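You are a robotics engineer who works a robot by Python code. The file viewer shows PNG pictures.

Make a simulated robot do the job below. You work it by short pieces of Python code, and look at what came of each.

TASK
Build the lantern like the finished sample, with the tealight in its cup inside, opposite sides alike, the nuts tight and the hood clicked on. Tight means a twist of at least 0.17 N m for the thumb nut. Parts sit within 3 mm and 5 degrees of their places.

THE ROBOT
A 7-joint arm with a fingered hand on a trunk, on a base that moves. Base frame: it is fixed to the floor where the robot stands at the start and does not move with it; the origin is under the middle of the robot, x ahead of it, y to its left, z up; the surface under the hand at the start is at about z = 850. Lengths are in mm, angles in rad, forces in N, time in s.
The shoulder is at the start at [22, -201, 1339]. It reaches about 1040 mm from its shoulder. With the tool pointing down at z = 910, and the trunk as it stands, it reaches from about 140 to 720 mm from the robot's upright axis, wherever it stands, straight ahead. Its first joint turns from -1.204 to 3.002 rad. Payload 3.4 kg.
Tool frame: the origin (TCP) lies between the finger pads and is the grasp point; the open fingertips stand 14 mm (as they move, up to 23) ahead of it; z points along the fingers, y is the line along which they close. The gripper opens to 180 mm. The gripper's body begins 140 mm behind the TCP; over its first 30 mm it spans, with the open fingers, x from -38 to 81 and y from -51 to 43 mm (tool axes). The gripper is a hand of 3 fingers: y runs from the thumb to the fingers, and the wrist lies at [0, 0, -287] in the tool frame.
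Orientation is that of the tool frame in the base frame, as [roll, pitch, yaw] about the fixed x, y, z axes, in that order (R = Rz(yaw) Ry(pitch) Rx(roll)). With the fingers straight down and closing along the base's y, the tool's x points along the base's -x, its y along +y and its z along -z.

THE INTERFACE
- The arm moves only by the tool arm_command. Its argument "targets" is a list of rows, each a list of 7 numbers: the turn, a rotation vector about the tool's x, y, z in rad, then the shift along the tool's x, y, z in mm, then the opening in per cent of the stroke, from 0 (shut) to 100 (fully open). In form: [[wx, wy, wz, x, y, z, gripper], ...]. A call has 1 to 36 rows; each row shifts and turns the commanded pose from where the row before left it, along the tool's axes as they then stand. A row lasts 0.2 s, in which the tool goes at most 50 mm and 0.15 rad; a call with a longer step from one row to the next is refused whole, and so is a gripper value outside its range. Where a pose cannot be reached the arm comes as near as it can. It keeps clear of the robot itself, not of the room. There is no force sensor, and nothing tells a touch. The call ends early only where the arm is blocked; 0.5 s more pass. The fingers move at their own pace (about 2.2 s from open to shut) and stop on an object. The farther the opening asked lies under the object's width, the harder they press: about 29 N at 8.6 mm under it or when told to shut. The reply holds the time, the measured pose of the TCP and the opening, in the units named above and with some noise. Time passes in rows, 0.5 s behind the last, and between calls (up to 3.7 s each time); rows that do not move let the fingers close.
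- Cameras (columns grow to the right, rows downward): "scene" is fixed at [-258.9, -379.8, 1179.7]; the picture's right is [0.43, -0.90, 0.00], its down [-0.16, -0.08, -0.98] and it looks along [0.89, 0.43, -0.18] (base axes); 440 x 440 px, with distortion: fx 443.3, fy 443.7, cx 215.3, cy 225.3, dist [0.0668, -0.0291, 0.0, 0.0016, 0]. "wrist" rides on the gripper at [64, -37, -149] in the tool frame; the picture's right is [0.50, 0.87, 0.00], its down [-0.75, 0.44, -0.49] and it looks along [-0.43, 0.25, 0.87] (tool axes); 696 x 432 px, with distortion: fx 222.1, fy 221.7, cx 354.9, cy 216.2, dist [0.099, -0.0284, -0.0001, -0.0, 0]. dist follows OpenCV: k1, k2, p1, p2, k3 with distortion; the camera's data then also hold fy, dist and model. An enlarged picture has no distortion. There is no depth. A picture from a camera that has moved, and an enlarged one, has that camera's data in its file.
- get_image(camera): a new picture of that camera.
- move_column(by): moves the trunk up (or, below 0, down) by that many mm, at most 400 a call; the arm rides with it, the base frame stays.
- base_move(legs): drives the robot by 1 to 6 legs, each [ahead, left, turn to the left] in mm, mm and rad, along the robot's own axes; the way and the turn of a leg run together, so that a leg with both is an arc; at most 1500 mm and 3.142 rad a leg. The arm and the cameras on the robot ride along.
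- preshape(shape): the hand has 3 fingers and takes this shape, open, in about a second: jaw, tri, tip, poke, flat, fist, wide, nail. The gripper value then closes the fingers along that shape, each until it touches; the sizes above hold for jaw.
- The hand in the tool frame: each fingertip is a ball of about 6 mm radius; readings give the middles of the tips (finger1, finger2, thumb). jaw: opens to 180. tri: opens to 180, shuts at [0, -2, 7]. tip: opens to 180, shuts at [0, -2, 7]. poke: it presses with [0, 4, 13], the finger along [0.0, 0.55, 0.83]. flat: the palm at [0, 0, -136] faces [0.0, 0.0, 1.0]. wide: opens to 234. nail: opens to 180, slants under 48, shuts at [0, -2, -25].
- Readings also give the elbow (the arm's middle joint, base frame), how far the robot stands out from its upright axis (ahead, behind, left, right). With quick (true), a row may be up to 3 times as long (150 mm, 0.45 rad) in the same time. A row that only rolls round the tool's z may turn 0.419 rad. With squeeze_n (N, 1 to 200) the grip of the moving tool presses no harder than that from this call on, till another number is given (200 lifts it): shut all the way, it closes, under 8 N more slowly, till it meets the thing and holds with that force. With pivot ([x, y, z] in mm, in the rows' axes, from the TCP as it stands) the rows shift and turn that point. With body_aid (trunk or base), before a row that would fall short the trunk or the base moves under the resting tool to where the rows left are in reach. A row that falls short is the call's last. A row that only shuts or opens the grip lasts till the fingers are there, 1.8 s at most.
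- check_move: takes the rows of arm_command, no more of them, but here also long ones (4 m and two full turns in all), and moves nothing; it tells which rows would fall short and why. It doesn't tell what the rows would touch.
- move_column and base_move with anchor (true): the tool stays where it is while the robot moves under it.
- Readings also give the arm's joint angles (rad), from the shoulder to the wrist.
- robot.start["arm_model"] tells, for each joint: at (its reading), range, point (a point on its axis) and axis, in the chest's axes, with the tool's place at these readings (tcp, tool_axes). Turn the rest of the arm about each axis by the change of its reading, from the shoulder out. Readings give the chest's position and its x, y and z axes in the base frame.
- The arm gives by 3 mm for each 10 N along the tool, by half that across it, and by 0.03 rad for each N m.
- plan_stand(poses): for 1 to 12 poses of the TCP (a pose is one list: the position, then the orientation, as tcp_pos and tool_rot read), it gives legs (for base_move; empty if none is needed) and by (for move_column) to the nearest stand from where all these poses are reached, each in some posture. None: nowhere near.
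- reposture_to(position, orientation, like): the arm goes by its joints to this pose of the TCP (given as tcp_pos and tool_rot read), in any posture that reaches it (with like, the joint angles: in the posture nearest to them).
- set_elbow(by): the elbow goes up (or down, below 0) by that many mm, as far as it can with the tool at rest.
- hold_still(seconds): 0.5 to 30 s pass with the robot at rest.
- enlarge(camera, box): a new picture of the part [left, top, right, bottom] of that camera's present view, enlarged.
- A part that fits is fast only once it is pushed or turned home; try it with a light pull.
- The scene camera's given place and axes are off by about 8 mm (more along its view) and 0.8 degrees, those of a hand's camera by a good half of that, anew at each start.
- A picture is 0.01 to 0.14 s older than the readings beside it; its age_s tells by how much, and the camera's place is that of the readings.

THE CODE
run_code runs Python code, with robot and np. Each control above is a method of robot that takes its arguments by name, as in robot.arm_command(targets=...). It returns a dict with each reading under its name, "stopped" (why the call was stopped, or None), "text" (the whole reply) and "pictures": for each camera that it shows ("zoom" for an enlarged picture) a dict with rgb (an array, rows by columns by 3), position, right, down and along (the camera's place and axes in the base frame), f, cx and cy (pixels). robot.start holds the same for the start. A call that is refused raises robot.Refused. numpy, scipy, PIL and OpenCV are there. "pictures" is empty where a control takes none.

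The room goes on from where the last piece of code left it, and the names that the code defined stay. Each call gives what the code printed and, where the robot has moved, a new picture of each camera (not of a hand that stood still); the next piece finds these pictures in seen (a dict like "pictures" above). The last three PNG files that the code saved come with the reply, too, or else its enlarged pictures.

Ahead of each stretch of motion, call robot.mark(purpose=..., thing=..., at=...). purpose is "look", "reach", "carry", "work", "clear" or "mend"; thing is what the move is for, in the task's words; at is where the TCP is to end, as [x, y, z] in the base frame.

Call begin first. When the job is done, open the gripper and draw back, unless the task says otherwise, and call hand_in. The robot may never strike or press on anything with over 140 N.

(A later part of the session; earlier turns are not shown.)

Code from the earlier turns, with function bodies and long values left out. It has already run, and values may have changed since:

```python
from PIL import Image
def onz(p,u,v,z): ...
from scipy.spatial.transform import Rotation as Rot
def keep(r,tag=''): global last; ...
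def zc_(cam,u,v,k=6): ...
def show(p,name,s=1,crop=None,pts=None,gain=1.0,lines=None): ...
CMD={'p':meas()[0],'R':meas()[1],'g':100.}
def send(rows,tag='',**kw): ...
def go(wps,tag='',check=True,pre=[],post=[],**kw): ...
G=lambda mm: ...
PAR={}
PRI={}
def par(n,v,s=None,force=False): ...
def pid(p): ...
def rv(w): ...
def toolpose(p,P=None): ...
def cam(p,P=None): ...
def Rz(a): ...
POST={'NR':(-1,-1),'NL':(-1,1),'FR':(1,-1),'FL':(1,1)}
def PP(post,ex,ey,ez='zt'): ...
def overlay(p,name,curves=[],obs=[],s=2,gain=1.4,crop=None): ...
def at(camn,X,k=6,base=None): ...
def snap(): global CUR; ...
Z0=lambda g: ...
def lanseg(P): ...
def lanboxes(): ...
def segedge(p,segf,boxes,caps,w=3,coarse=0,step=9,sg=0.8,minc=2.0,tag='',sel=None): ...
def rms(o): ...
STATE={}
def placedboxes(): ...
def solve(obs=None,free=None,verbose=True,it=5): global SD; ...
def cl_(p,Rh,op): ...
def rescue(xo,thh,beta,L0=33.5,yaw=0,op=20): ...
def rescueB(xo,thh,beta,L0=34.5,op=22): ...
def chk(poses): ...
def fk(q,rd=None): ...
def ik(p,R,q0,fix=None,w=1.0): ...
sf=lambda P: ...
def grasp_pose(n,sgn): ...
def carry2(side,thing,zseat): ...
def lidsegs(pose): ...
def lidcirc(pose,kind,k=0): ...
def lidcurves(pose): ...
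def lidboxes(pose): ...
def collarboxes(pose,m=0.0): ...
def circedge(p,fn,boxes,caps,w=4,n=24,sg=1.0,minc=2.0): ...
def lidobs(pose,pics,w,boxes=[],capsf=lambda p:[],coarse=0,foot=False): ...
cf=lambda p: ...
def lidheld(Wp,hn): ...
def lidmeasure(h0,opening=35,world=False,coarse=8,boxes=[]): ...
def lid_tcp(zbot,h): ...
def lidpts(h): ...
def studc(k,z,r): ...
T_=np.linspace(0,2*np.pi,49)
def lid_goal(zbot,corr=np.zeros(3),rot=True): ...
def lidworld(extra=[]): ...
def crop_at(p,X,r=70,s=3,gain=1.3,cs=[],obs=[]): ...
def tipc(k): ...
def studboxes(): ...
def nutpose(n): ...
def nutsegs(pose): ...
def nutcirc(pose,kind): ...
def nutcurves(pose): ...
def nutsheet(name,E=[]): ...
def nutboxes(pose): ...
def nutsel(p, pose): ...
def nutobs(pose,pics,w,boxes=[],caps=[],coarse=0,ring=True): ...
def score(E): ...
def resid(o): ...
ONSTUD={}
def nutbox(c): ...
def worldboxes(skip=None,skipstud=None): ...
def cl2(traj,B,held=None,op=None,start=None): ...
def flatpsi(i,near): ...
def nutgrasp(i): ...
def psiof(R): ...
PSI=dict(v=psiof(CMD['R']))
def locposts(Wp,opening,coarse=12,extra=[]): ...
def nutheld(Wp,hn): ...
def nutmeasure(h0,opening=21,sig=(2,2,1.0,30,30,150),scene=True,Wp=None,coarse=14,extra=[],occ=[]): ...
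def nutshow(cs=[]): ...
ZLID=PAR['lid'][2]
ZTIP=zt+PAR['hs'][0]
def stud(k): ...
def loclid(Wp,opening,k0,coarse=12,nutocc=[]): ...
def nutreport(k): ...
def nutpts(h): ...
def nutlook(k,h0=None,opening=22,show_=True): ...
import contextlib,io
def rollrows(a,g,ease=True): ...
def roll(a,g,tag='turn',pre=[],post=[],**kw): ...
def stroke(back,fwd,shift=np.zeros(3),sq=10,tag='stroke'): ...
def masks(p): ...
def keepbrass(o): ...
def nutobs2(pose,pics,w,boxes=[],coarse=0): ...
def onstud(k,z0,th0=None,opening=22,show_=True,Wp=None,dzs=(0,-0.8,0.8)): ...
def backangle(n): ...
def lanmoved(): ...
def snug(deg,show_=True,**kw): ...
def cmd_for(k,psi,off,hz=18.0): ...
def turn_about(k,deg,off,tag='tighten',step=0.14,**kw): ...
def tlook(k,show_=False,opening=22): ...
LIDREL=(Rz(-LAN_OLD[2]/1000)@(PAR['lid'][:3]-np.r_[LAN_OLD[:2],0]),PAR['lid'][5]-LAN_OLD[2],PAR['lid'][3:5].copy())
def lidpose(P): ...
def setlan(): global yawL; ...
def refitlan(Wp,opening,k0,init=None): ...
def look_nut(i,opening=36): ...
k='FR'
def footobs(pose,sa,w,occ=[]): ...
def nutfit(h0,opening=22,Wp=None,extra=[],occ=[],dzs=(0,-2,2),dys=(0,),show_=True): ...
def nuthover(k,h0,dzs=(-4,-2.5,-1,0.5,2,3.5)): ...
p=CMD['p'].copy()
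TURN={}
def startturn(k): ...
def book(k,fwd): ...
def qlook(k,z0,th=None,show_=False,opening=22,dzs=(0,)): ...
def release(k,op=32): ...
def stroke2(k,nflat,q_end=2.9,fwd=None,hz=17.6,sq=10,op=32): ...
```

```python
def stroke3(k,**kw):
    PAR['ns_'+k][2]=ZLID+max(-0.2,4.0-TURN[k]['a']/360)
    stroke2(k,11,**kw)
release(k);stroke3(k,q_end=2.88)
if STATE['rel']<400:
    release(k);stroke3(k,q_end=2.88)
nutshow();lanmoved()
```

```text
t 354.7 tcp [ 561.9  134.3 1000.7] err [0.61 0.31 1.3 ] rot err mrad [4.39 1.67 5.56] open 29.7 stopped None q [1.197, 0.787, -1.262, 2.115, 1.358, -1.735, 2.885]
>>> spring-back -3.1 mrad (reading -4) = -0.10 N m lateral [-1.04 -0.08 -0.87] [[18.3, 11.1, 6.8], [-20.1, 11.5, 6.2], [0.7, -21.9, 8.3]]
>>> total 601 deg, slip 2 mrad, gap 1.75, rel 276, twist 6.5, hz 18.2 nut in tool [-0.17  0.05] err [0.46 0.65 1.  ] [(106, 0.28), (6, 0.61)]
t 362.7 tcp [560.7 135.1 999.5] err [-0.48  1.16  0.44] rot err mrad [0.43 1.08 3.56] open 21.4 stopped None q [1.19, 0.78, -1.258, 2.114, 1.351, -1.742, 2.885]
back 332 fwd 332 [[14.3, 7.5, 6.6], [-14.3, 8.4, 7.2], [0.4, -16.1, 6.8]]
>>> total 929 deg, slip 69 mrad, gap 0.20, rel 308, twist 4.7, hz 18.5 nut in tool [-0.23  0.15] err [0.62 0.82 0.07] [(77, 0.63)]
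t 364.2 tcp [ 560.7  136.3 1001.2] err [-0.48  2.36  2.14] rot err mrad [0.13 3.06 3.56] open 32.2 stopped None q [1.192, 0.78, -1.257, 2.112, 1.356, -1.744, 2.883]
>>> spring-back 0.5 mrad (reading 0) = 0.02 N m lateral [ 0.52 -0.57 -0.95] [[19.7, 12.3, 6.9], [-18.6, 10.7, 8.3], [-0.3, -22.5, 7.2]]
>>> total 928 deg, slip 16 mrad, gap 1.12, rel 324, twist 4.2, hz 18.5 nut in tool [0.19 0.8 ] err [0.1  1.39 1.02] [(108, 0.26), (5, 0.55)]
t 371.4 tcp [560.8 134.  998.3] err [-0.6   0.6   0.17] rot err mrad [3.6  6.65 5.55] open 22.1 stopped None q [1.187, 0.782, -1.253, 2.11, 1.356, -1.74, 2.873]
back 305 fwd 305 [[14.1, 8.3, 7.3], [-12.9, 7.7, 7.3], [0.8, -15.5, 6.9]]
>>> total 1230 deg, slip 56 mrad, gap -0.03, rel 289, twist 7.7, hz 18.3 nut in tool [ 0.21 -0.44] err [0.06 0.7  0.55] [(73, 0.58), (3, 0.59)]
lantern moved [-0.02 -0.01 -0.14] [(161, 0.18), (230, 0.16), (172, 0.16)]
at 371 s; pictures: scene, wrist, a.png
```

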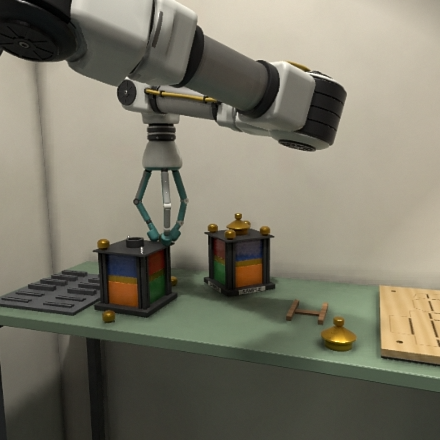

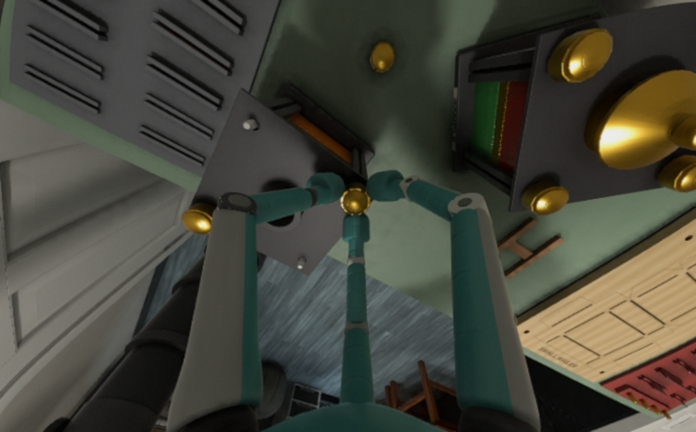

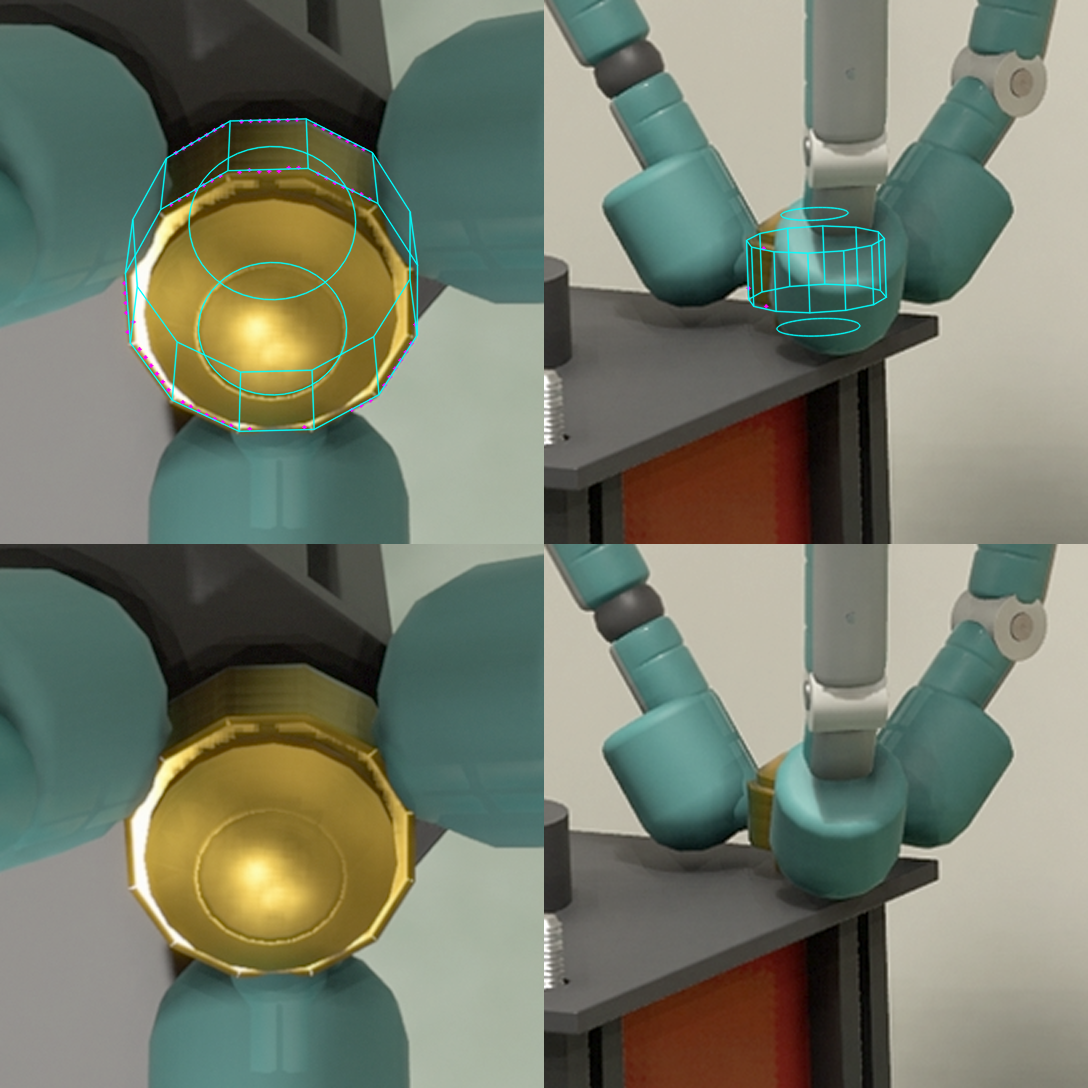

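```python
release(k);stroke3(k,fwd=205,sq=16);nutshow()
def step(k,deg,show_=False):
    roll(np.radians(deg),0,'tighten');qlook(k,-0.1,show_=show_);book(k,deg);TURN[k]['lag']=TURN[k].get('lag',0)+TURN[k]['log'][-1][1]
```

```text
t 372.8 tcp [562.3 134.1 999.6] err [0.9  0.7  1.47] rot err mrad [2.76 5.5  6.55] open 33.2 stopped None q [1.189, 0.784, -1.253, 2.11, 1.356, -1.74, 2.871]
>>> spring-back -0.6 mrad (reading -1) = -0.02 N m lateral [-0.37 -0.36 -0.89] [[18.1, 10.3, 6.6], [-19.0, 11.6, 7.3], [0.8, -21.9, 6.9]]
>>> total 1229 deg, slip 9 mrad, gap 0.31, rel 297, twist 8.4, hz 18.8 nut in tool [-0.21 -0.14] err [0.43 1.06 1.43] [(107, 0.23), (7, 0.48)]
t 379.6 tcp [561.8 133.3 998.1] err [ 0.56 -0.17  1.22] rot err mrad [5.35 0.51 1.58] open 25.6 stopped None q [1.293, 0.81, -1.381, 2.119, 1.391, -1.653, 0.653]
back 333 fwd 205 [[14.6, 9.1, 5.6], [-12.8, 8.0, 5.5], [0.0, -16.4, 5.9]]
>>> total 1435 deg, slip -18 mrad, gap 0.10, rel 227, twist 0.3, hz 16.1 nut in tool [ 0.14 -0.64] err [ 0.89  1.47 -0.24] [(68, 0.35)]
at 385 s; pictures: scene, wrist, a.png
```

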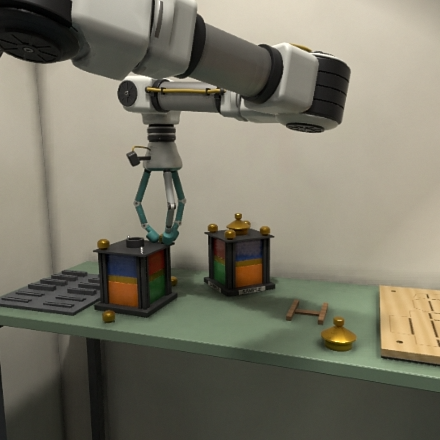

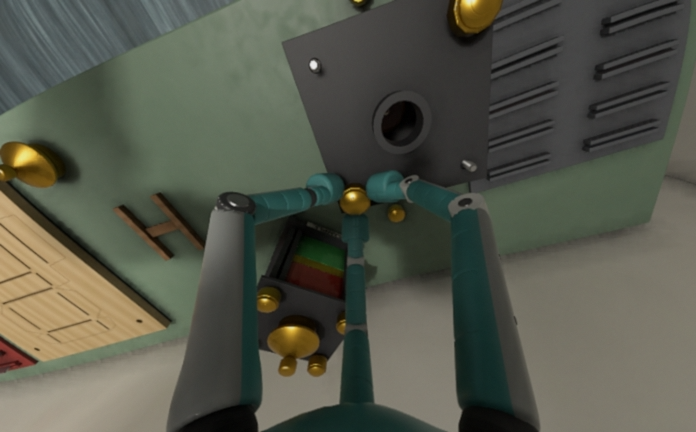

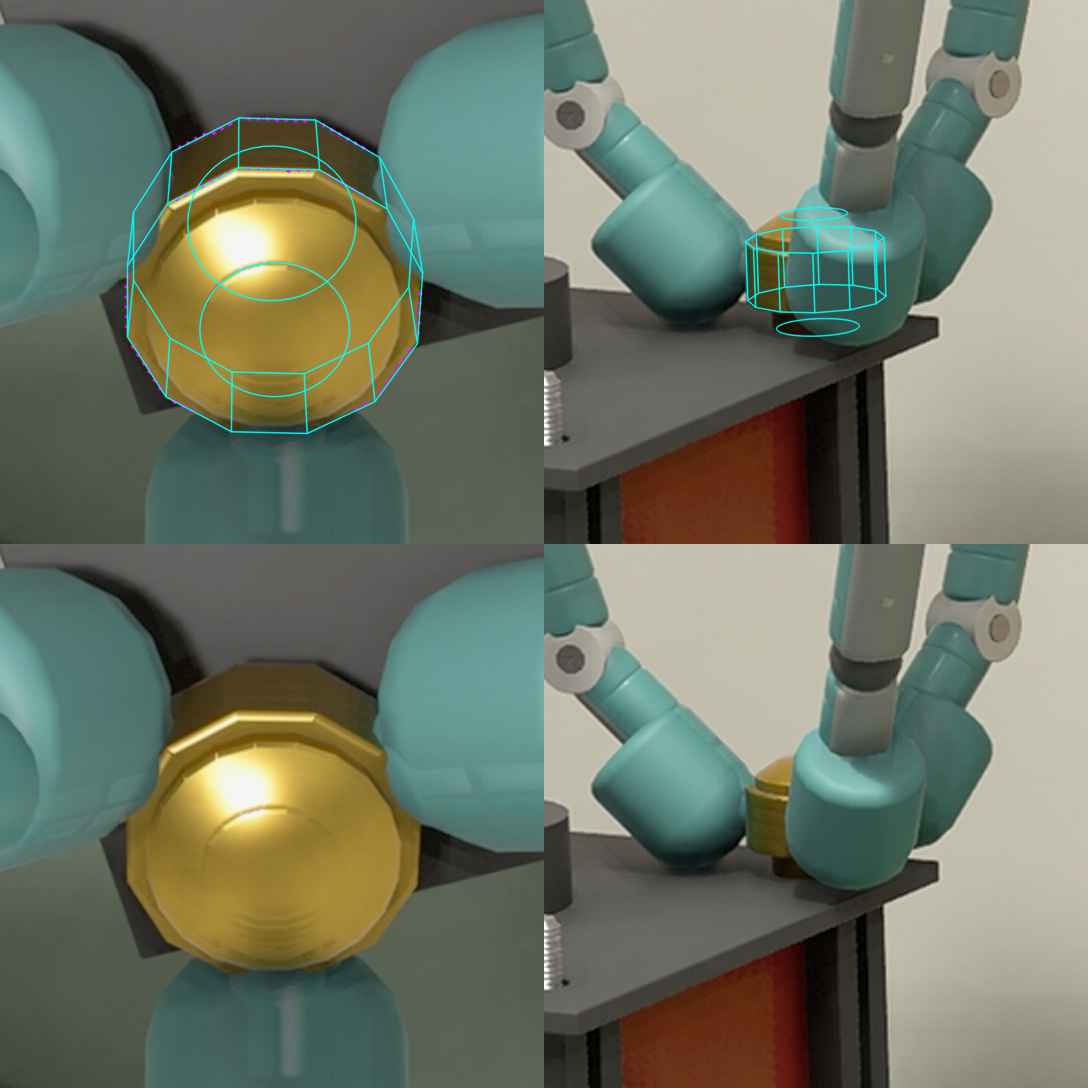

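```python
TURN[k]['lag']=(STATE['rel']-262+150)%523.6-150
while TURN[k]['lag']<300 and last['joint angles'][6]<2.62:
    step(k,22 if TURN[k]['lag']<100 else 14)
print('lag',TURN[k]['lag']);nutshow();lanmoved()
```

```text
t 390.4 tcp [563.2 134.6 998.1] err [1.96 1.13 1.22] rot err mrad [ 4.72 -0.63  1.55] open 25.3 stopped None q [1.272, 0.805, -1.354, 2.117, 1.382, -1.672, 1.033]
[[13.7, 7.9, 5.8], [-13.1, 7.0, 6.5], [-0.2, -17.1, 5.8]] [2.094, -4.014]
>>> total 1455 deg, slip 34 mrad, gap -1.05, rel 259, twist 2.1, hz 17.9 nut in tool [-0.08 -0.78] err [1.03 1.49 0.42] [(67, 0.61)]
t 391.4 tcp [563.1 133.1 996.9] err [ 1.86 -0.37  0.02] rot err mrad [ 0.09 -1.59 -1.47] open 25.3 stopped None q [1.25, 0.801, -1.33, 2.117, 1.372, -1.691, 1.419]
[[14.8, 6.9, 6.5], [-13.1, 7.0, 6.5], [-0.2, -17.1, 5.8]] [1.571, -4.363]
>>> total 1474 deg, slip 50 mrad, gap -0.63, rel 312, twist -1.5, hz 17.4 nut in tool [ 0.53 -0.66] err [1.05 0.59 0.33] [(69, 0.62), (7, 0.72)]
t 392.3 tcp [562.6 132.6 996.8] err [ 1.36 -0.87 -0.08] rot err mrad [-1.14 -0.24  0.5 ] open 25.2 stopped None q [1.243, 0.796, -1.325, 2.114, 1.37, -1.696, 1.799]
[[14.5, 6.2, 5.3], [-11.9, 7.9, 5.8], [-0.2, -17.1, 5.8]] [1.222, -4.712]
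>>> total 1490 deg, slip 116 mrad, gap -0.40, rel 418, twist 8.9, hz 17.3 nut in tool [ 0.48 -0.79] err [0.96 0.38 0.43] [(68, 0.81), (10, 0.65)]
t 393.0 tcp [562.8 133.6 997.1] err [1.56 0.13 0.22] rot err mrad [-2.81  4.88  1.84] open 25.2 stopped None q [1.229, 0.791, -1.307, 2.11, 1.367, -1.71, 2.039]
[[14.5, 6.2, 5.3], [-11.9, 7.9, 5.8], [-0.2, -17.1, 5.8]] [1.047, -5.061]
>>> total 1498 deg, slip 97 mrad, gap -0.14, rel 2, twist -1.1, hz 17.3 nut in tool [ 1.12 -0.8 ] err [ 0.43 -0.28  0.74] [(67, 0.71), (10, 0.35)]
t 393.9 tcp [562.4 133.6 997.1] err [1.16 0.13 0.22] rot err mrad [-0.91  3.27  5.19] open 25.2 stopped None q [1.211, 0.789, -1.288, 2.114, 1.358, -1.721, 2.279]
[[14.5, 6.2, 5.3], [-11.9, 7.9, 5.8], [-0.2, -17.1, 5.8]] [0.698, -5.236]
>>> total 1492 deg, slip 345 mrad, gap -0.10, rel 343, twist 2.4, hz 17.3 nut in tool [ 1.23 -0.8 ] err [ 0.02 -0.34  0.71] [(68, 0.79), (9, 0.38)]
lag 607.0428066344696
lantern moved [-0.09 -0.05 -0.79] [(162, 0.22), (231, 0.2), (173, 0.19)]
at 394 s; pictures: scene, wrist, a.png
```

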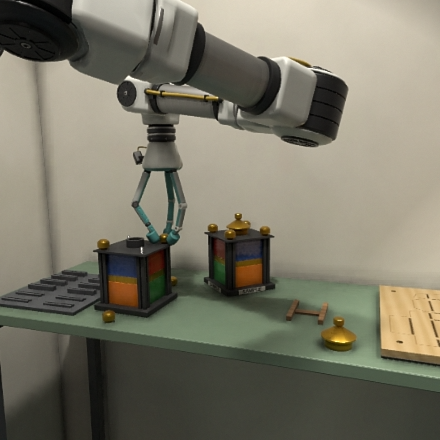

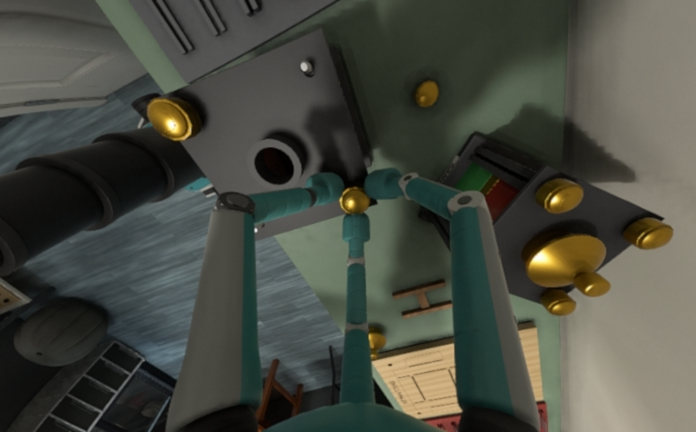

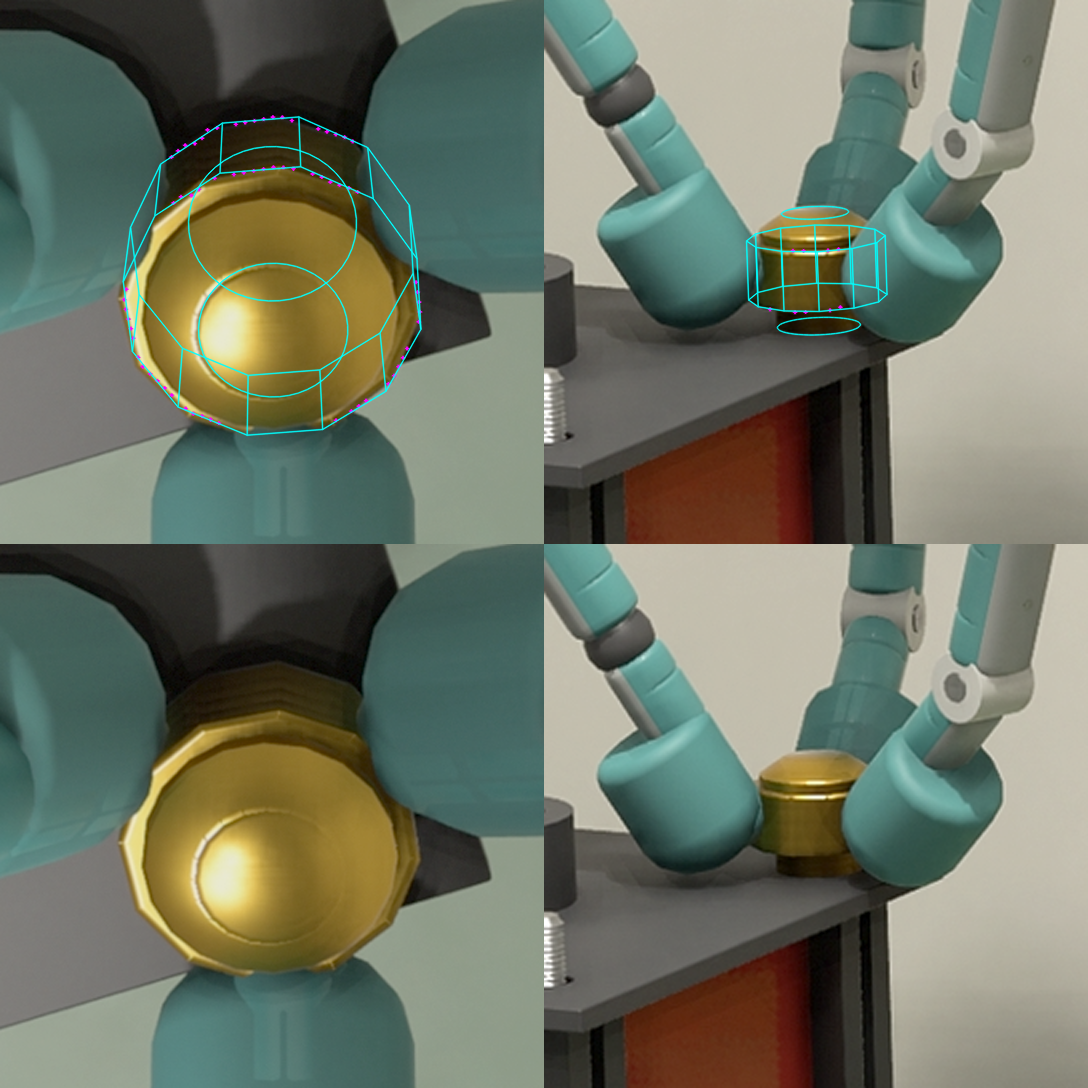

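```python
par('lidrel',np.r_[LIDREL[0][:2],LIDREL[1]],[0.5,0.5,8],force=True)
def lidpose(P):
    R=Rz(P['lan'][2]/1000);return np.r_[P['lan'][:2],0]+R@np.r_[P['lidrel'][:2],LIDREL[0][2]],R@Rz(P['lidrel'][2]/1000)
def nutangle(Wp,wa,hz=17.5,xy=(0,0)):
    hn='h_'+pid(Wp);pose=nutheld(Wp,hn);res=[]
    for th in np.arange(0,523,65):
        par(hn,[xy[0],xy[1],hz,0,0,th],[2,2,0.7,3,3,100],force=True)
        for w,c in((3,10),(3,0),(2.5,0),(2,0)):
            E=nutobs2(pose,[wa],w,[],c)
            if E: solve(E,[hn],False)
        res.append((score(E),PAR[hn].copy(),E))
    s,h,E=max(res,key=lambda r:r[0]);PAR[hn]=h;return s,h,E,pose
Wp=snap();EL=loclid(Wp,22,k);print([rms(e) for e in EL])
SP=[at('scene',PP(j,'0','0','zb+45')(PAR),5) for j in('NL','NR','FR')];BX=lanboxes()+placedboxes()+lidboxes(lidpose)
ES=[e for e in[segedge(p,lanseg,BX,[],3,0,sg=1.5) for p in SP] if e]
solve(EL+ES,[pid(Wp),'lidrel'],False);EL=loclid(Wp,22,k,coarse=2);solve(EL+ES,[pid(Wp),'lidrel'],False);print(PAR['lidrel'],PRI['lidrel'][0],PAR[pid(Wp)],[rms(e) for e in EL])
wa=at('wrist',stud(k)+[0,0,ZLID+12],6);s,h,E,pose=nutangle(Wp,wa);print(s,h,[rms(e) for e in E],pose(PAR)[0]-stud(k))
overlay(wa,'a.png',nutcurves(pose),E,s=1.5)
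Image.fromarray(np.vstack([np.hstack([overlay(p,None,lidcurves(lidpose)+[tipc(j)(PAR,T_) for j in POST],EL,s=1) for p in (STATE['LP']*2)[i:i+2]]) for i in(0,2)])).save('b.png')
```

```text
loc [-2.5   0.74  0.21 -0.52  1.07 -4.01] tool err [-0.12 -0.38  0.46] [-1.89  1.81  1.88] n 171 med 0.47
[(15, 1.07), (12, 1.26), (9, 0.91), (8, 0.38), (8, 0.18), (11, 0.47), (3, 0.18), (7, 0.26), (14, 0.67), (8, 0.81), (13, 0.31), (13, 0.7), (22, 0.49), (28, 0.17)]
loc [-1.87  0.69  0.04  0.25  0.3   0.51] tool err [ 0.51 -0.43  0.29] [-1.12  1.03  6.4 ] n 168 med 0.24
[ 0.25 -0.63 -7.13] [-0.35 -0.36 -5.12] [-1.85  0.7   0.02  0.41  0.08  0.49] [(15, 0.58), (12, 0.05), (9, 0.41), (8, 0.19), (8, 0.31), (11, 0.05), (2, 0.5), (7, 0.18), (13, 0.23), (7, 0.42), (13, 0.2), (13, 0.49), (22, 0.21), (28, 0.23)]
49.98220814642791 [  0.39  -0.76  18.64   1.68   0.94 452.43] [(75, 0.46)] [ -0.09  -0.71 978.51]
at 394 s; pictures: a.png, b.png
```

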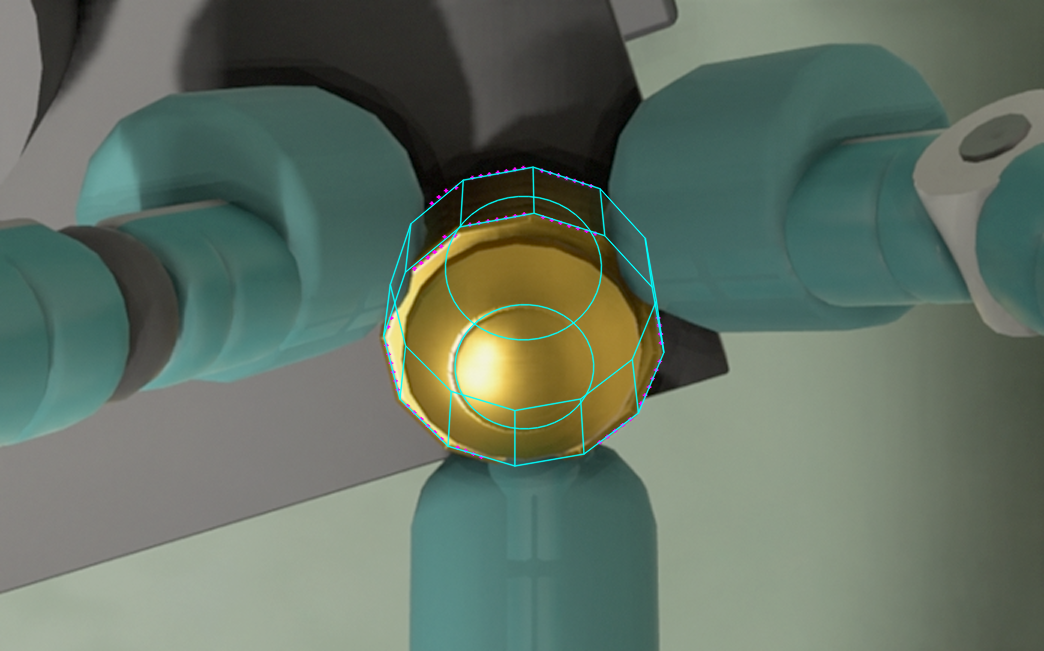

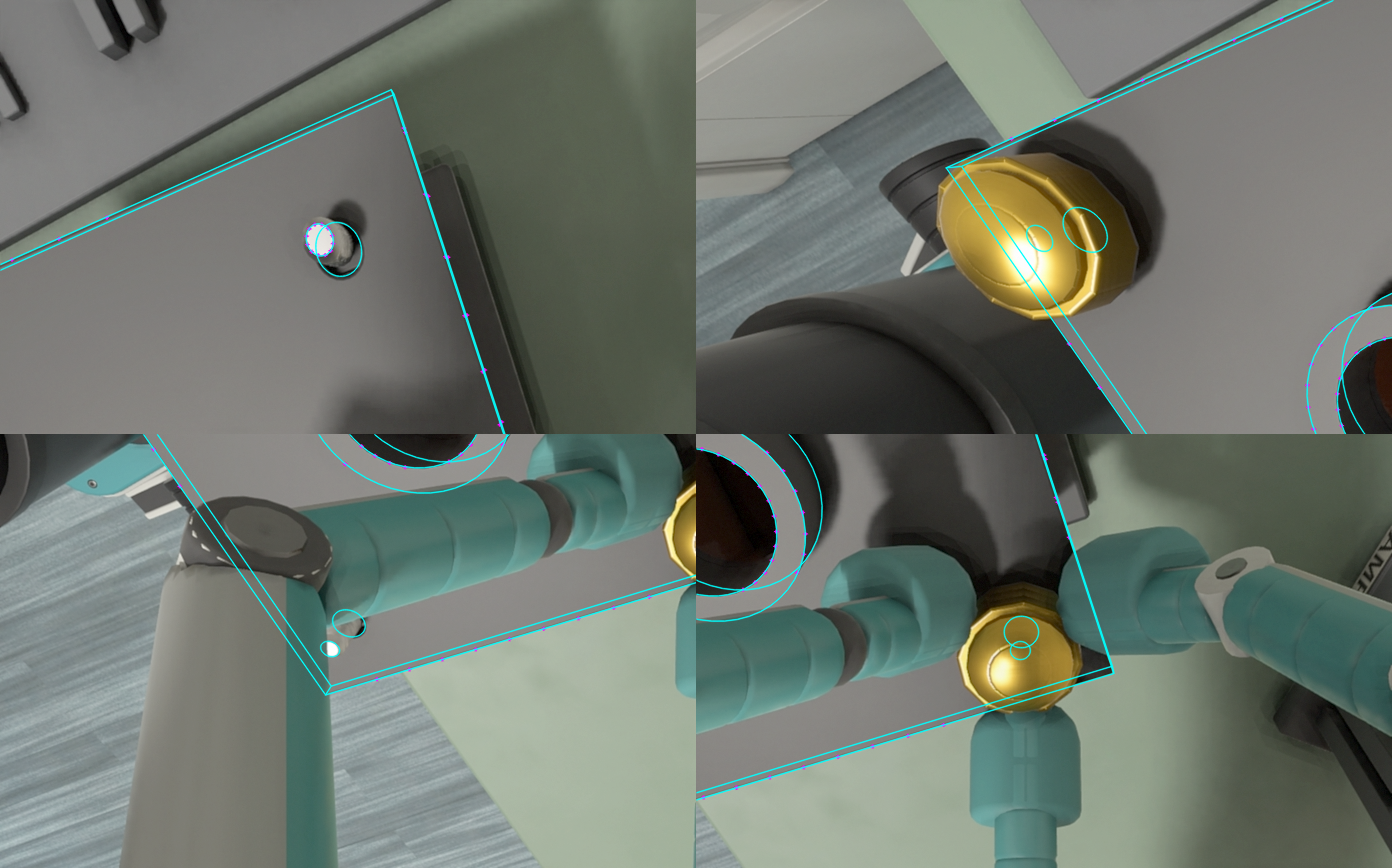

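```python
def qlook(k,z0,th=None,show_=False,opening=22,dzs=(0,)):
    with contextlib.redirect_stdout(io.StringIO()):
        Wp=snap();EL=loclid(Wp,opening,k);EL=loclid(Wp,opening,k,coarse=2)
    pt,Rt=toolpose(Wp);X=stud(k)+[0,0,ZLID+z0];wa=at('wrist',X+[0,0,12],6);sa=at('scene',X+[0,0,8],6)
    l=Rt.T@(X-pt);s,h,E,pose=nutangle(Wp,wa,l[2],l[:2]);n='ns_'+k
    par(n,np.r_[X,0,0,psiof(Rt)*1000+h[5]],[0.3,0.3,1.5,0.1,0.1,0.1],force=True);p2=nutpose(n);OC=collarboxes(lidpose,1)+sum([nutbox(stud(j)+[0,0,z]) for j,z in ONSTUD.items() if j!=k],[])
    for w in(4,3,2):
        ES=nutobs2(p2,[sa],w,OC)
        if ES: solve(ES,[n],False)
    STATE.update(W=Wp,pose=pose,EW=E+ES,pics=[wa,sa],rel=h[5]%523.6,gap=PAR[n][2]-ZLID if ES else np.nan,off=(pt-stud(k))[:2],hz=pt[2]-PAR[n][2],twist=Rot.from_matrix(Rt@CMD['R'].T).as_rotvec()[2]*1000)
    if show_: nutshow()
qlook(k,-0.2);T=TURN[k];T['w']=PAR['ns_'+k][5]-PAR['lan'][2];T['lag']=STATE['rel']-262;T['a']=1529-np.degrees((STATE['rel']-227)/1000);print(STATE['rel'],STATE['twist'],T['a'])
while T['lag']<340 and last['joint angles'][6]<2.72:
    step(k,12)
print('lag',T['lag']);nutshow();lanmoved()
```

```text
463.3403894347612 6.513386621950541 1515.45869315691
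t 394.7 tcp [562.4 134.  997.1] err [1.16 0.53 0.22] rot err mrad [-2.4   0.87  6.63] open 25.2 stopped None q [1.197, 0.785, -1.272, 2.114, 1.351, -1.731, 2.485]
[[14.5, 6.2, 5.3], [-11.9, 7.9, 5.8], [-0.2, -17.1, 5.8]] [0.524, -5.411]
>>> total 1524 deg, slip 57 mrad, gap -0.23, rel 519, twist 8.5, hz 17.0 nut in tool [ 0.35 -1.21] err [ 0.68 -0.13  0.34] [(69, 0.17), (6, 0.38)]
t 395.7 tcp [562.1 137.3 997. ] err [0.86 3.83 0.12] rot err mrad [ 4.05 -0.69  7.07] open 21.6 stopped None q [1.204, 0.782, -1.276, 2.114, 1.354, -1.726, 2.698]
[[11.8, 10.0, 5.7], [-8.3, -12.4, 0.0], [0.1, -12.5, 6.1]] [0.349, -5.585]
>>> total 1529 deg, slip 130 mrad, gap 0.29, rel 134, twist -0.4, hz 16.8 nut in tool [-5.37  4.78] err [3.85 7.37 0.66] [(17, 0.35), (9, 0.51)]
lag 388.72443503757313
lantern moved [-4.36 -1.09 -6.8 ] [(134, 5.17), (185, 4.98), (154, 4.97)]
at 396 s; pictures: scene, wrist, a.png
```

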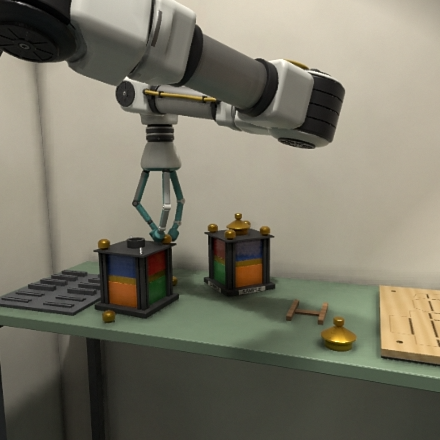

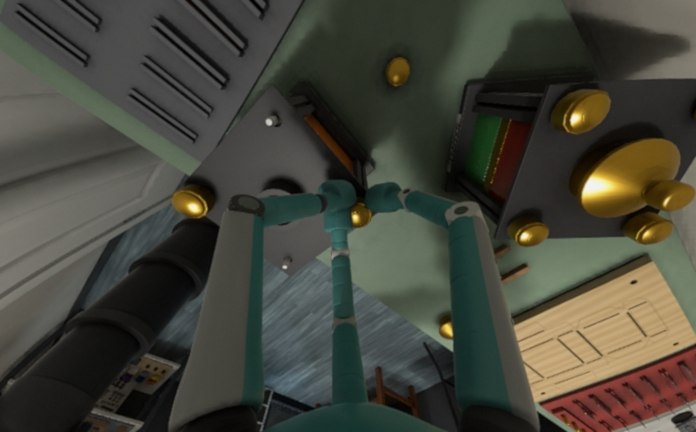

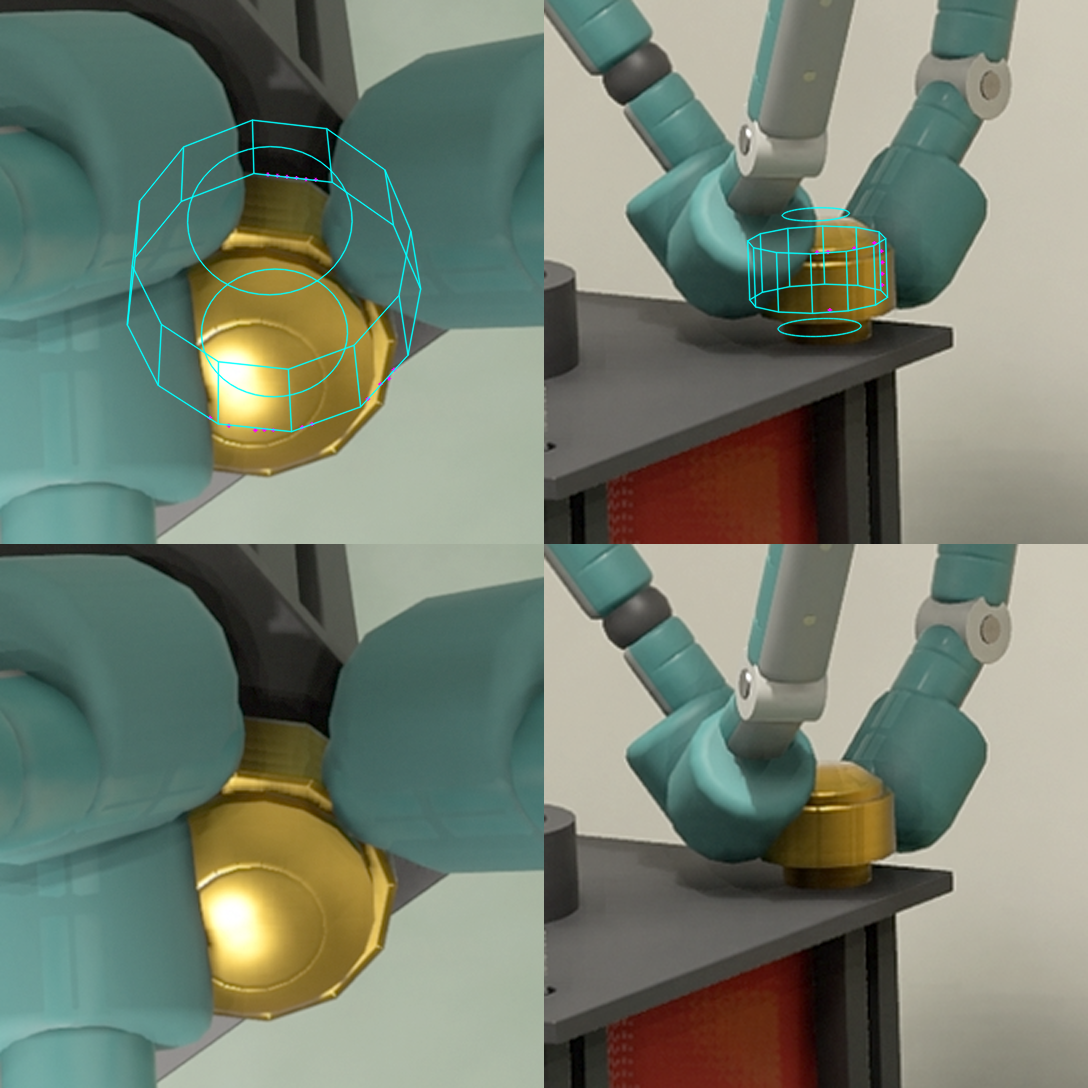

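```python
Wp=snap();Sa=at('scene',np.r_[PAR['lan'][:2],925],4);overlay(Sa,'a.png',list(lanseg(PAR))+lidcurves(lidpose),s=2.2);show(Sa,'b.png',2.2,gain=1.5)
show(zc_('wrist',355,230,2.5),'c.png',1.5,gain=1.3)
```

```text
at 396 s; pictures: a.png, b.png, c.png
```

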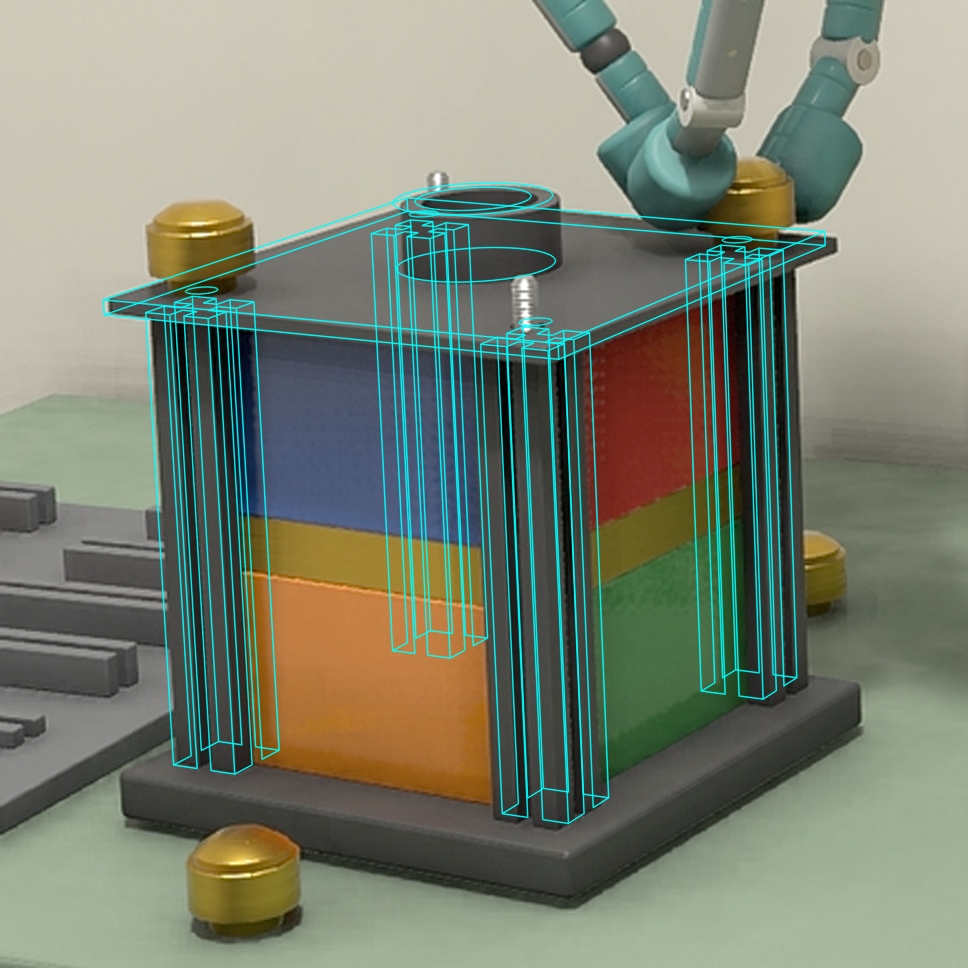

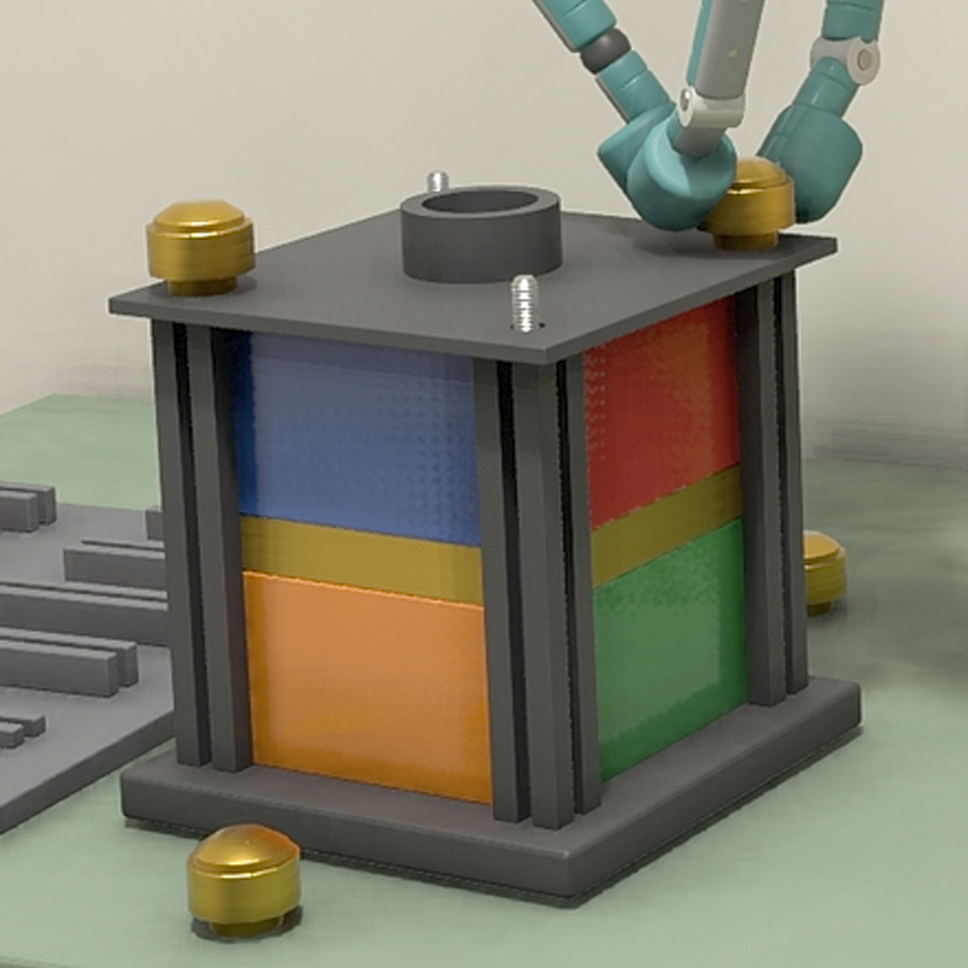

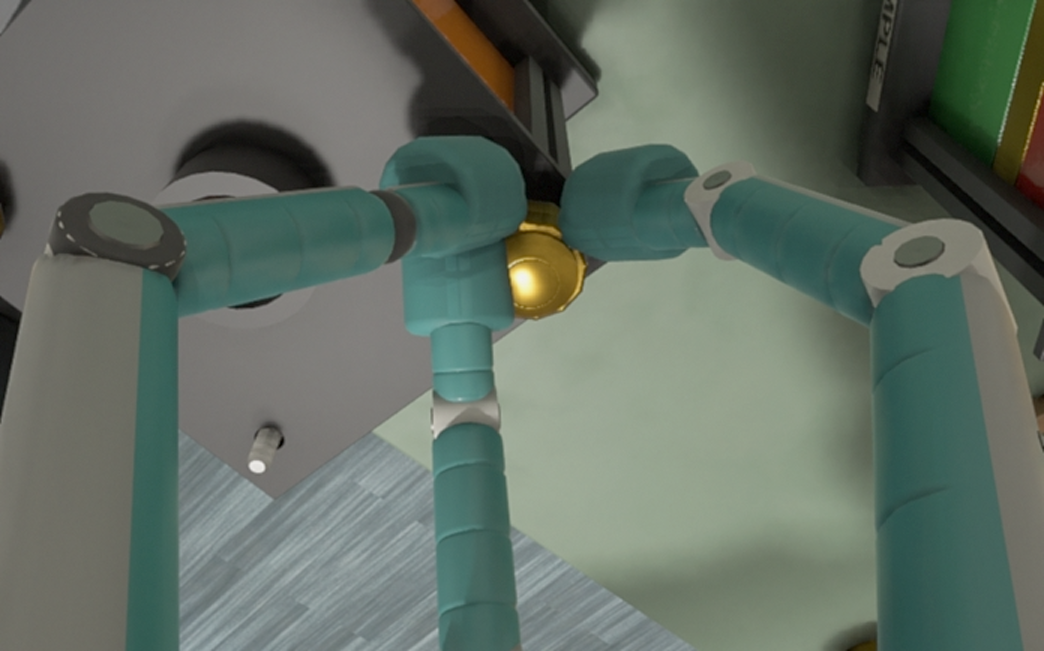

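```python
import inspect
robot.mark(purpose='mend',thing='thumb nut',at=list(map(float,CMD['p'])))
r=send([Z0(G(44))],'open after slip')
print(r['text'][:1500])
```

```text
t 397.7 tcp [560.3 134.3 998. ] err [-0.94  0.83  1.12] rot err mrad [-1.56  2.63  3.07] open 44.6 stopped None q [1.204, 0.785, -1.276, 2.114, 1.358, -1.73, 2.702]
time_s: 397.7
tcp_pos: [560.3, 134.3, 998.0]
tool_rot: [3.141, 0.003, 0.34]
opening: 44.6
shape: jaw
fingertips: [[23.5, 14.6, 6.7], [-25.5, 15.2, 6.7], [-0.5, -27.7, 7.3]]
joint angles: [1.204, 0.785, -1.276, 2.114, 1.358, -1.73, 2.702]
elbow: [424.4, -201.9, 1242.0]
joints allow a turn about the tool's z of: [0.349, -5.585]
trunk travel left (down, up): [-444.0, 98.0]
robot x, y, heading: [39.5, 186.0, 0.2]
stands out: [579.0, 275.0, 259.0, 533.0]
chest position: [48.3, 179.2, 1338.4]
chest axes: [[0.9807, 0.1956, -0.0082], [-0.1956, 0.9807, 0.004], [0.0089, -0.0023, 1.0]]
at 398 s; pictures: scene, wrist
```

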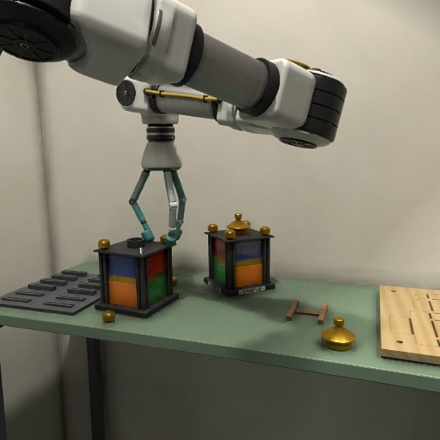

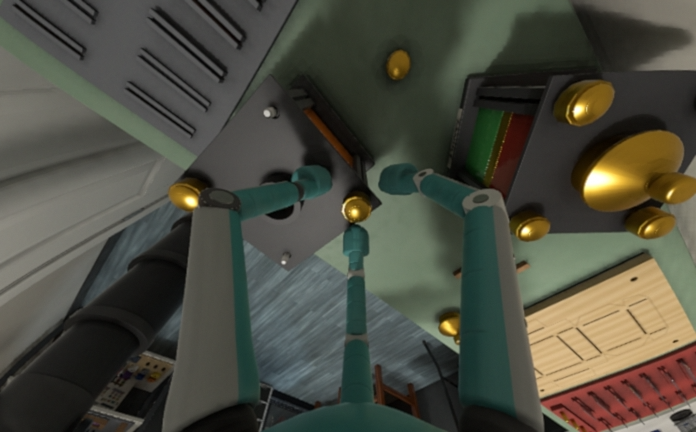

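```python
Wp=snap()
print({k:stud(k) for k in('NL','NR','FL','FR')})
for k,(u,v) in dict(FL=(269,112),NR=(286,258)).items():
    print(k,onz(cam(Wp),u,v,ZTIP))
```

```text
{'NL': array([465.12, 221.85,   0.  ]), 'NR': array([469.72, 129.97,   0.  ]), 'FL': array([557.  , 226.44,   0.  ]), 'FR': array([561.6 , 134.56,   0.  ])}
FL [561.07 220.26 991.57]
NR [473.14 131.55 991.57]
at 398 s; pictures: none, as the robot has not moved
```

```python
o,R=lidpose(PAR)
z=at('wrist',o,2.5);show(z,'a.png')
s=at('scene',o+[0,0,-50],3);show(s,'b.png')
```

```text
at 398 s; pictures: a.png, b.png
```

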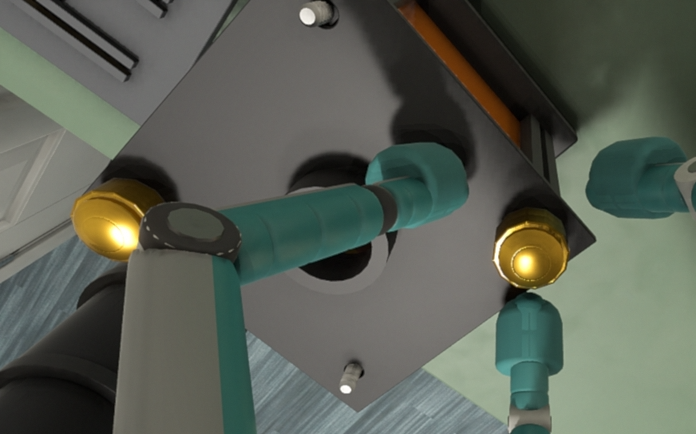

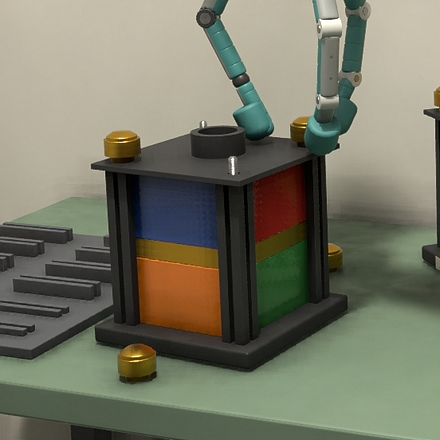

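```python
a=onz(cam(z),308,16,ZTIP);b=onz(cam(z),346,388,ZTIP);print(a,b,np.linalg.norm(a-b))
c=(a+b)/2;yaw=np.arctan2(*(a-b)[1::-1])-np.pi/4
old=PAR['lan'].copy();print(old, (stud('FL')+stud('NR'))/2)
print(c,yaw)
refitlan(Wp,44,'FR',init=[c[0],c[1],yaw*1000])
print(PAR['lan']-old,{k:stud(k) for k in('NL','NR','FL','FR')})
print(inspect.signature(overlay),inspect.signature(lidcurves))
```

```text
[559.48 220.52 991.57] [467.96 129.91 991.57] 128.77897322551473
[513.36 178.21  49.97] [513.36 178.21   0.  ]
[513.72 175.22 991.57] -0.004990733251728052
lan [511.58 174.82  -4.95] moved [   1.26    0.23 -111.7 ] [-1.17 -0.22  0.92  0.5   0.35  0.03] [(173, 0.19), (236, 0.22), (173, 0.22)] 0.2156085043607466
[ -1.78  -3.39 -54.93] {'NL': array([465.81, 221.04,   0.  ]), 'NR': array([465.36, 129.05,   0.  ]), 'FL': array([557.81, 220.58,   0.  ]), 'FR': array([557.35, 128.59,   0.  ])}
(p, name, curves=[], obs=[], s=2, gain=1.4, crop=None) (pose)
at 398 s; pictures: 2028_zoom.png, 2029_zoom.png, 2030_zoom.png
```

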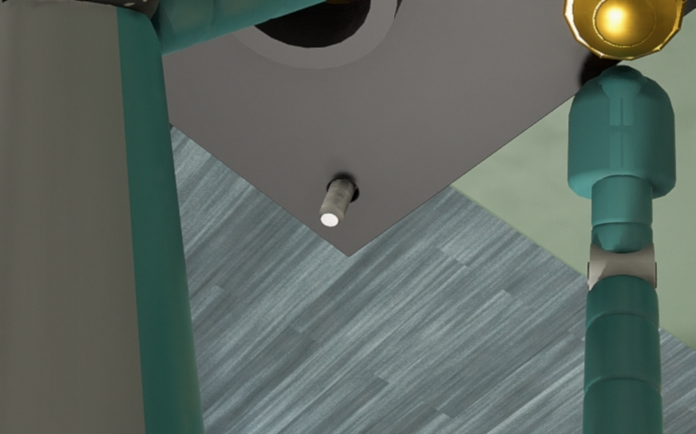

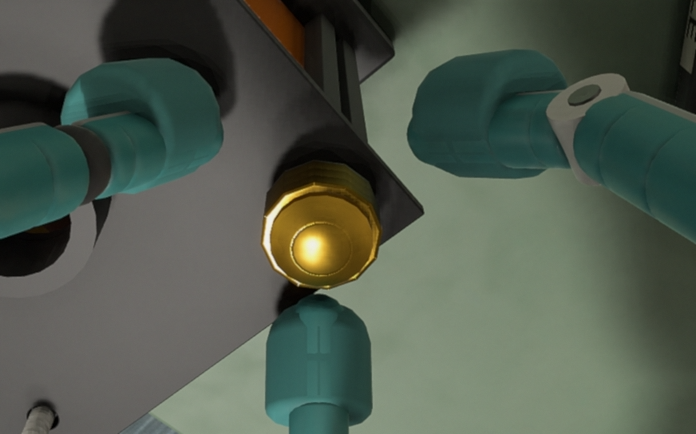

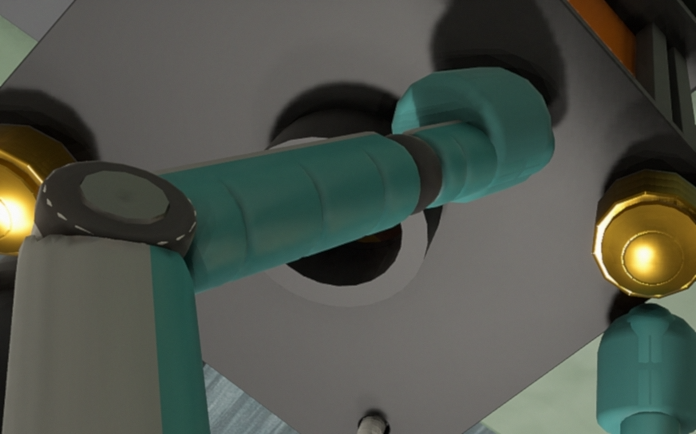

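```python
qlook('FR',-0.1,opening=44,show_=True);book('FR',0)
print(STATE['off'],STATE['hz'])
```

```text
>>> total 1526 deg, slip 44 mrad, gap -0.22, rel 121, twist 1.8, hz 17.8 nut in tool [-5.72  4.19] err [0.12 0.96 1.13] [(123, 0.25), (11, 0.32)]
[4.01 5.84] 17.804039671496525
at 398 s; pictures: a.png
```

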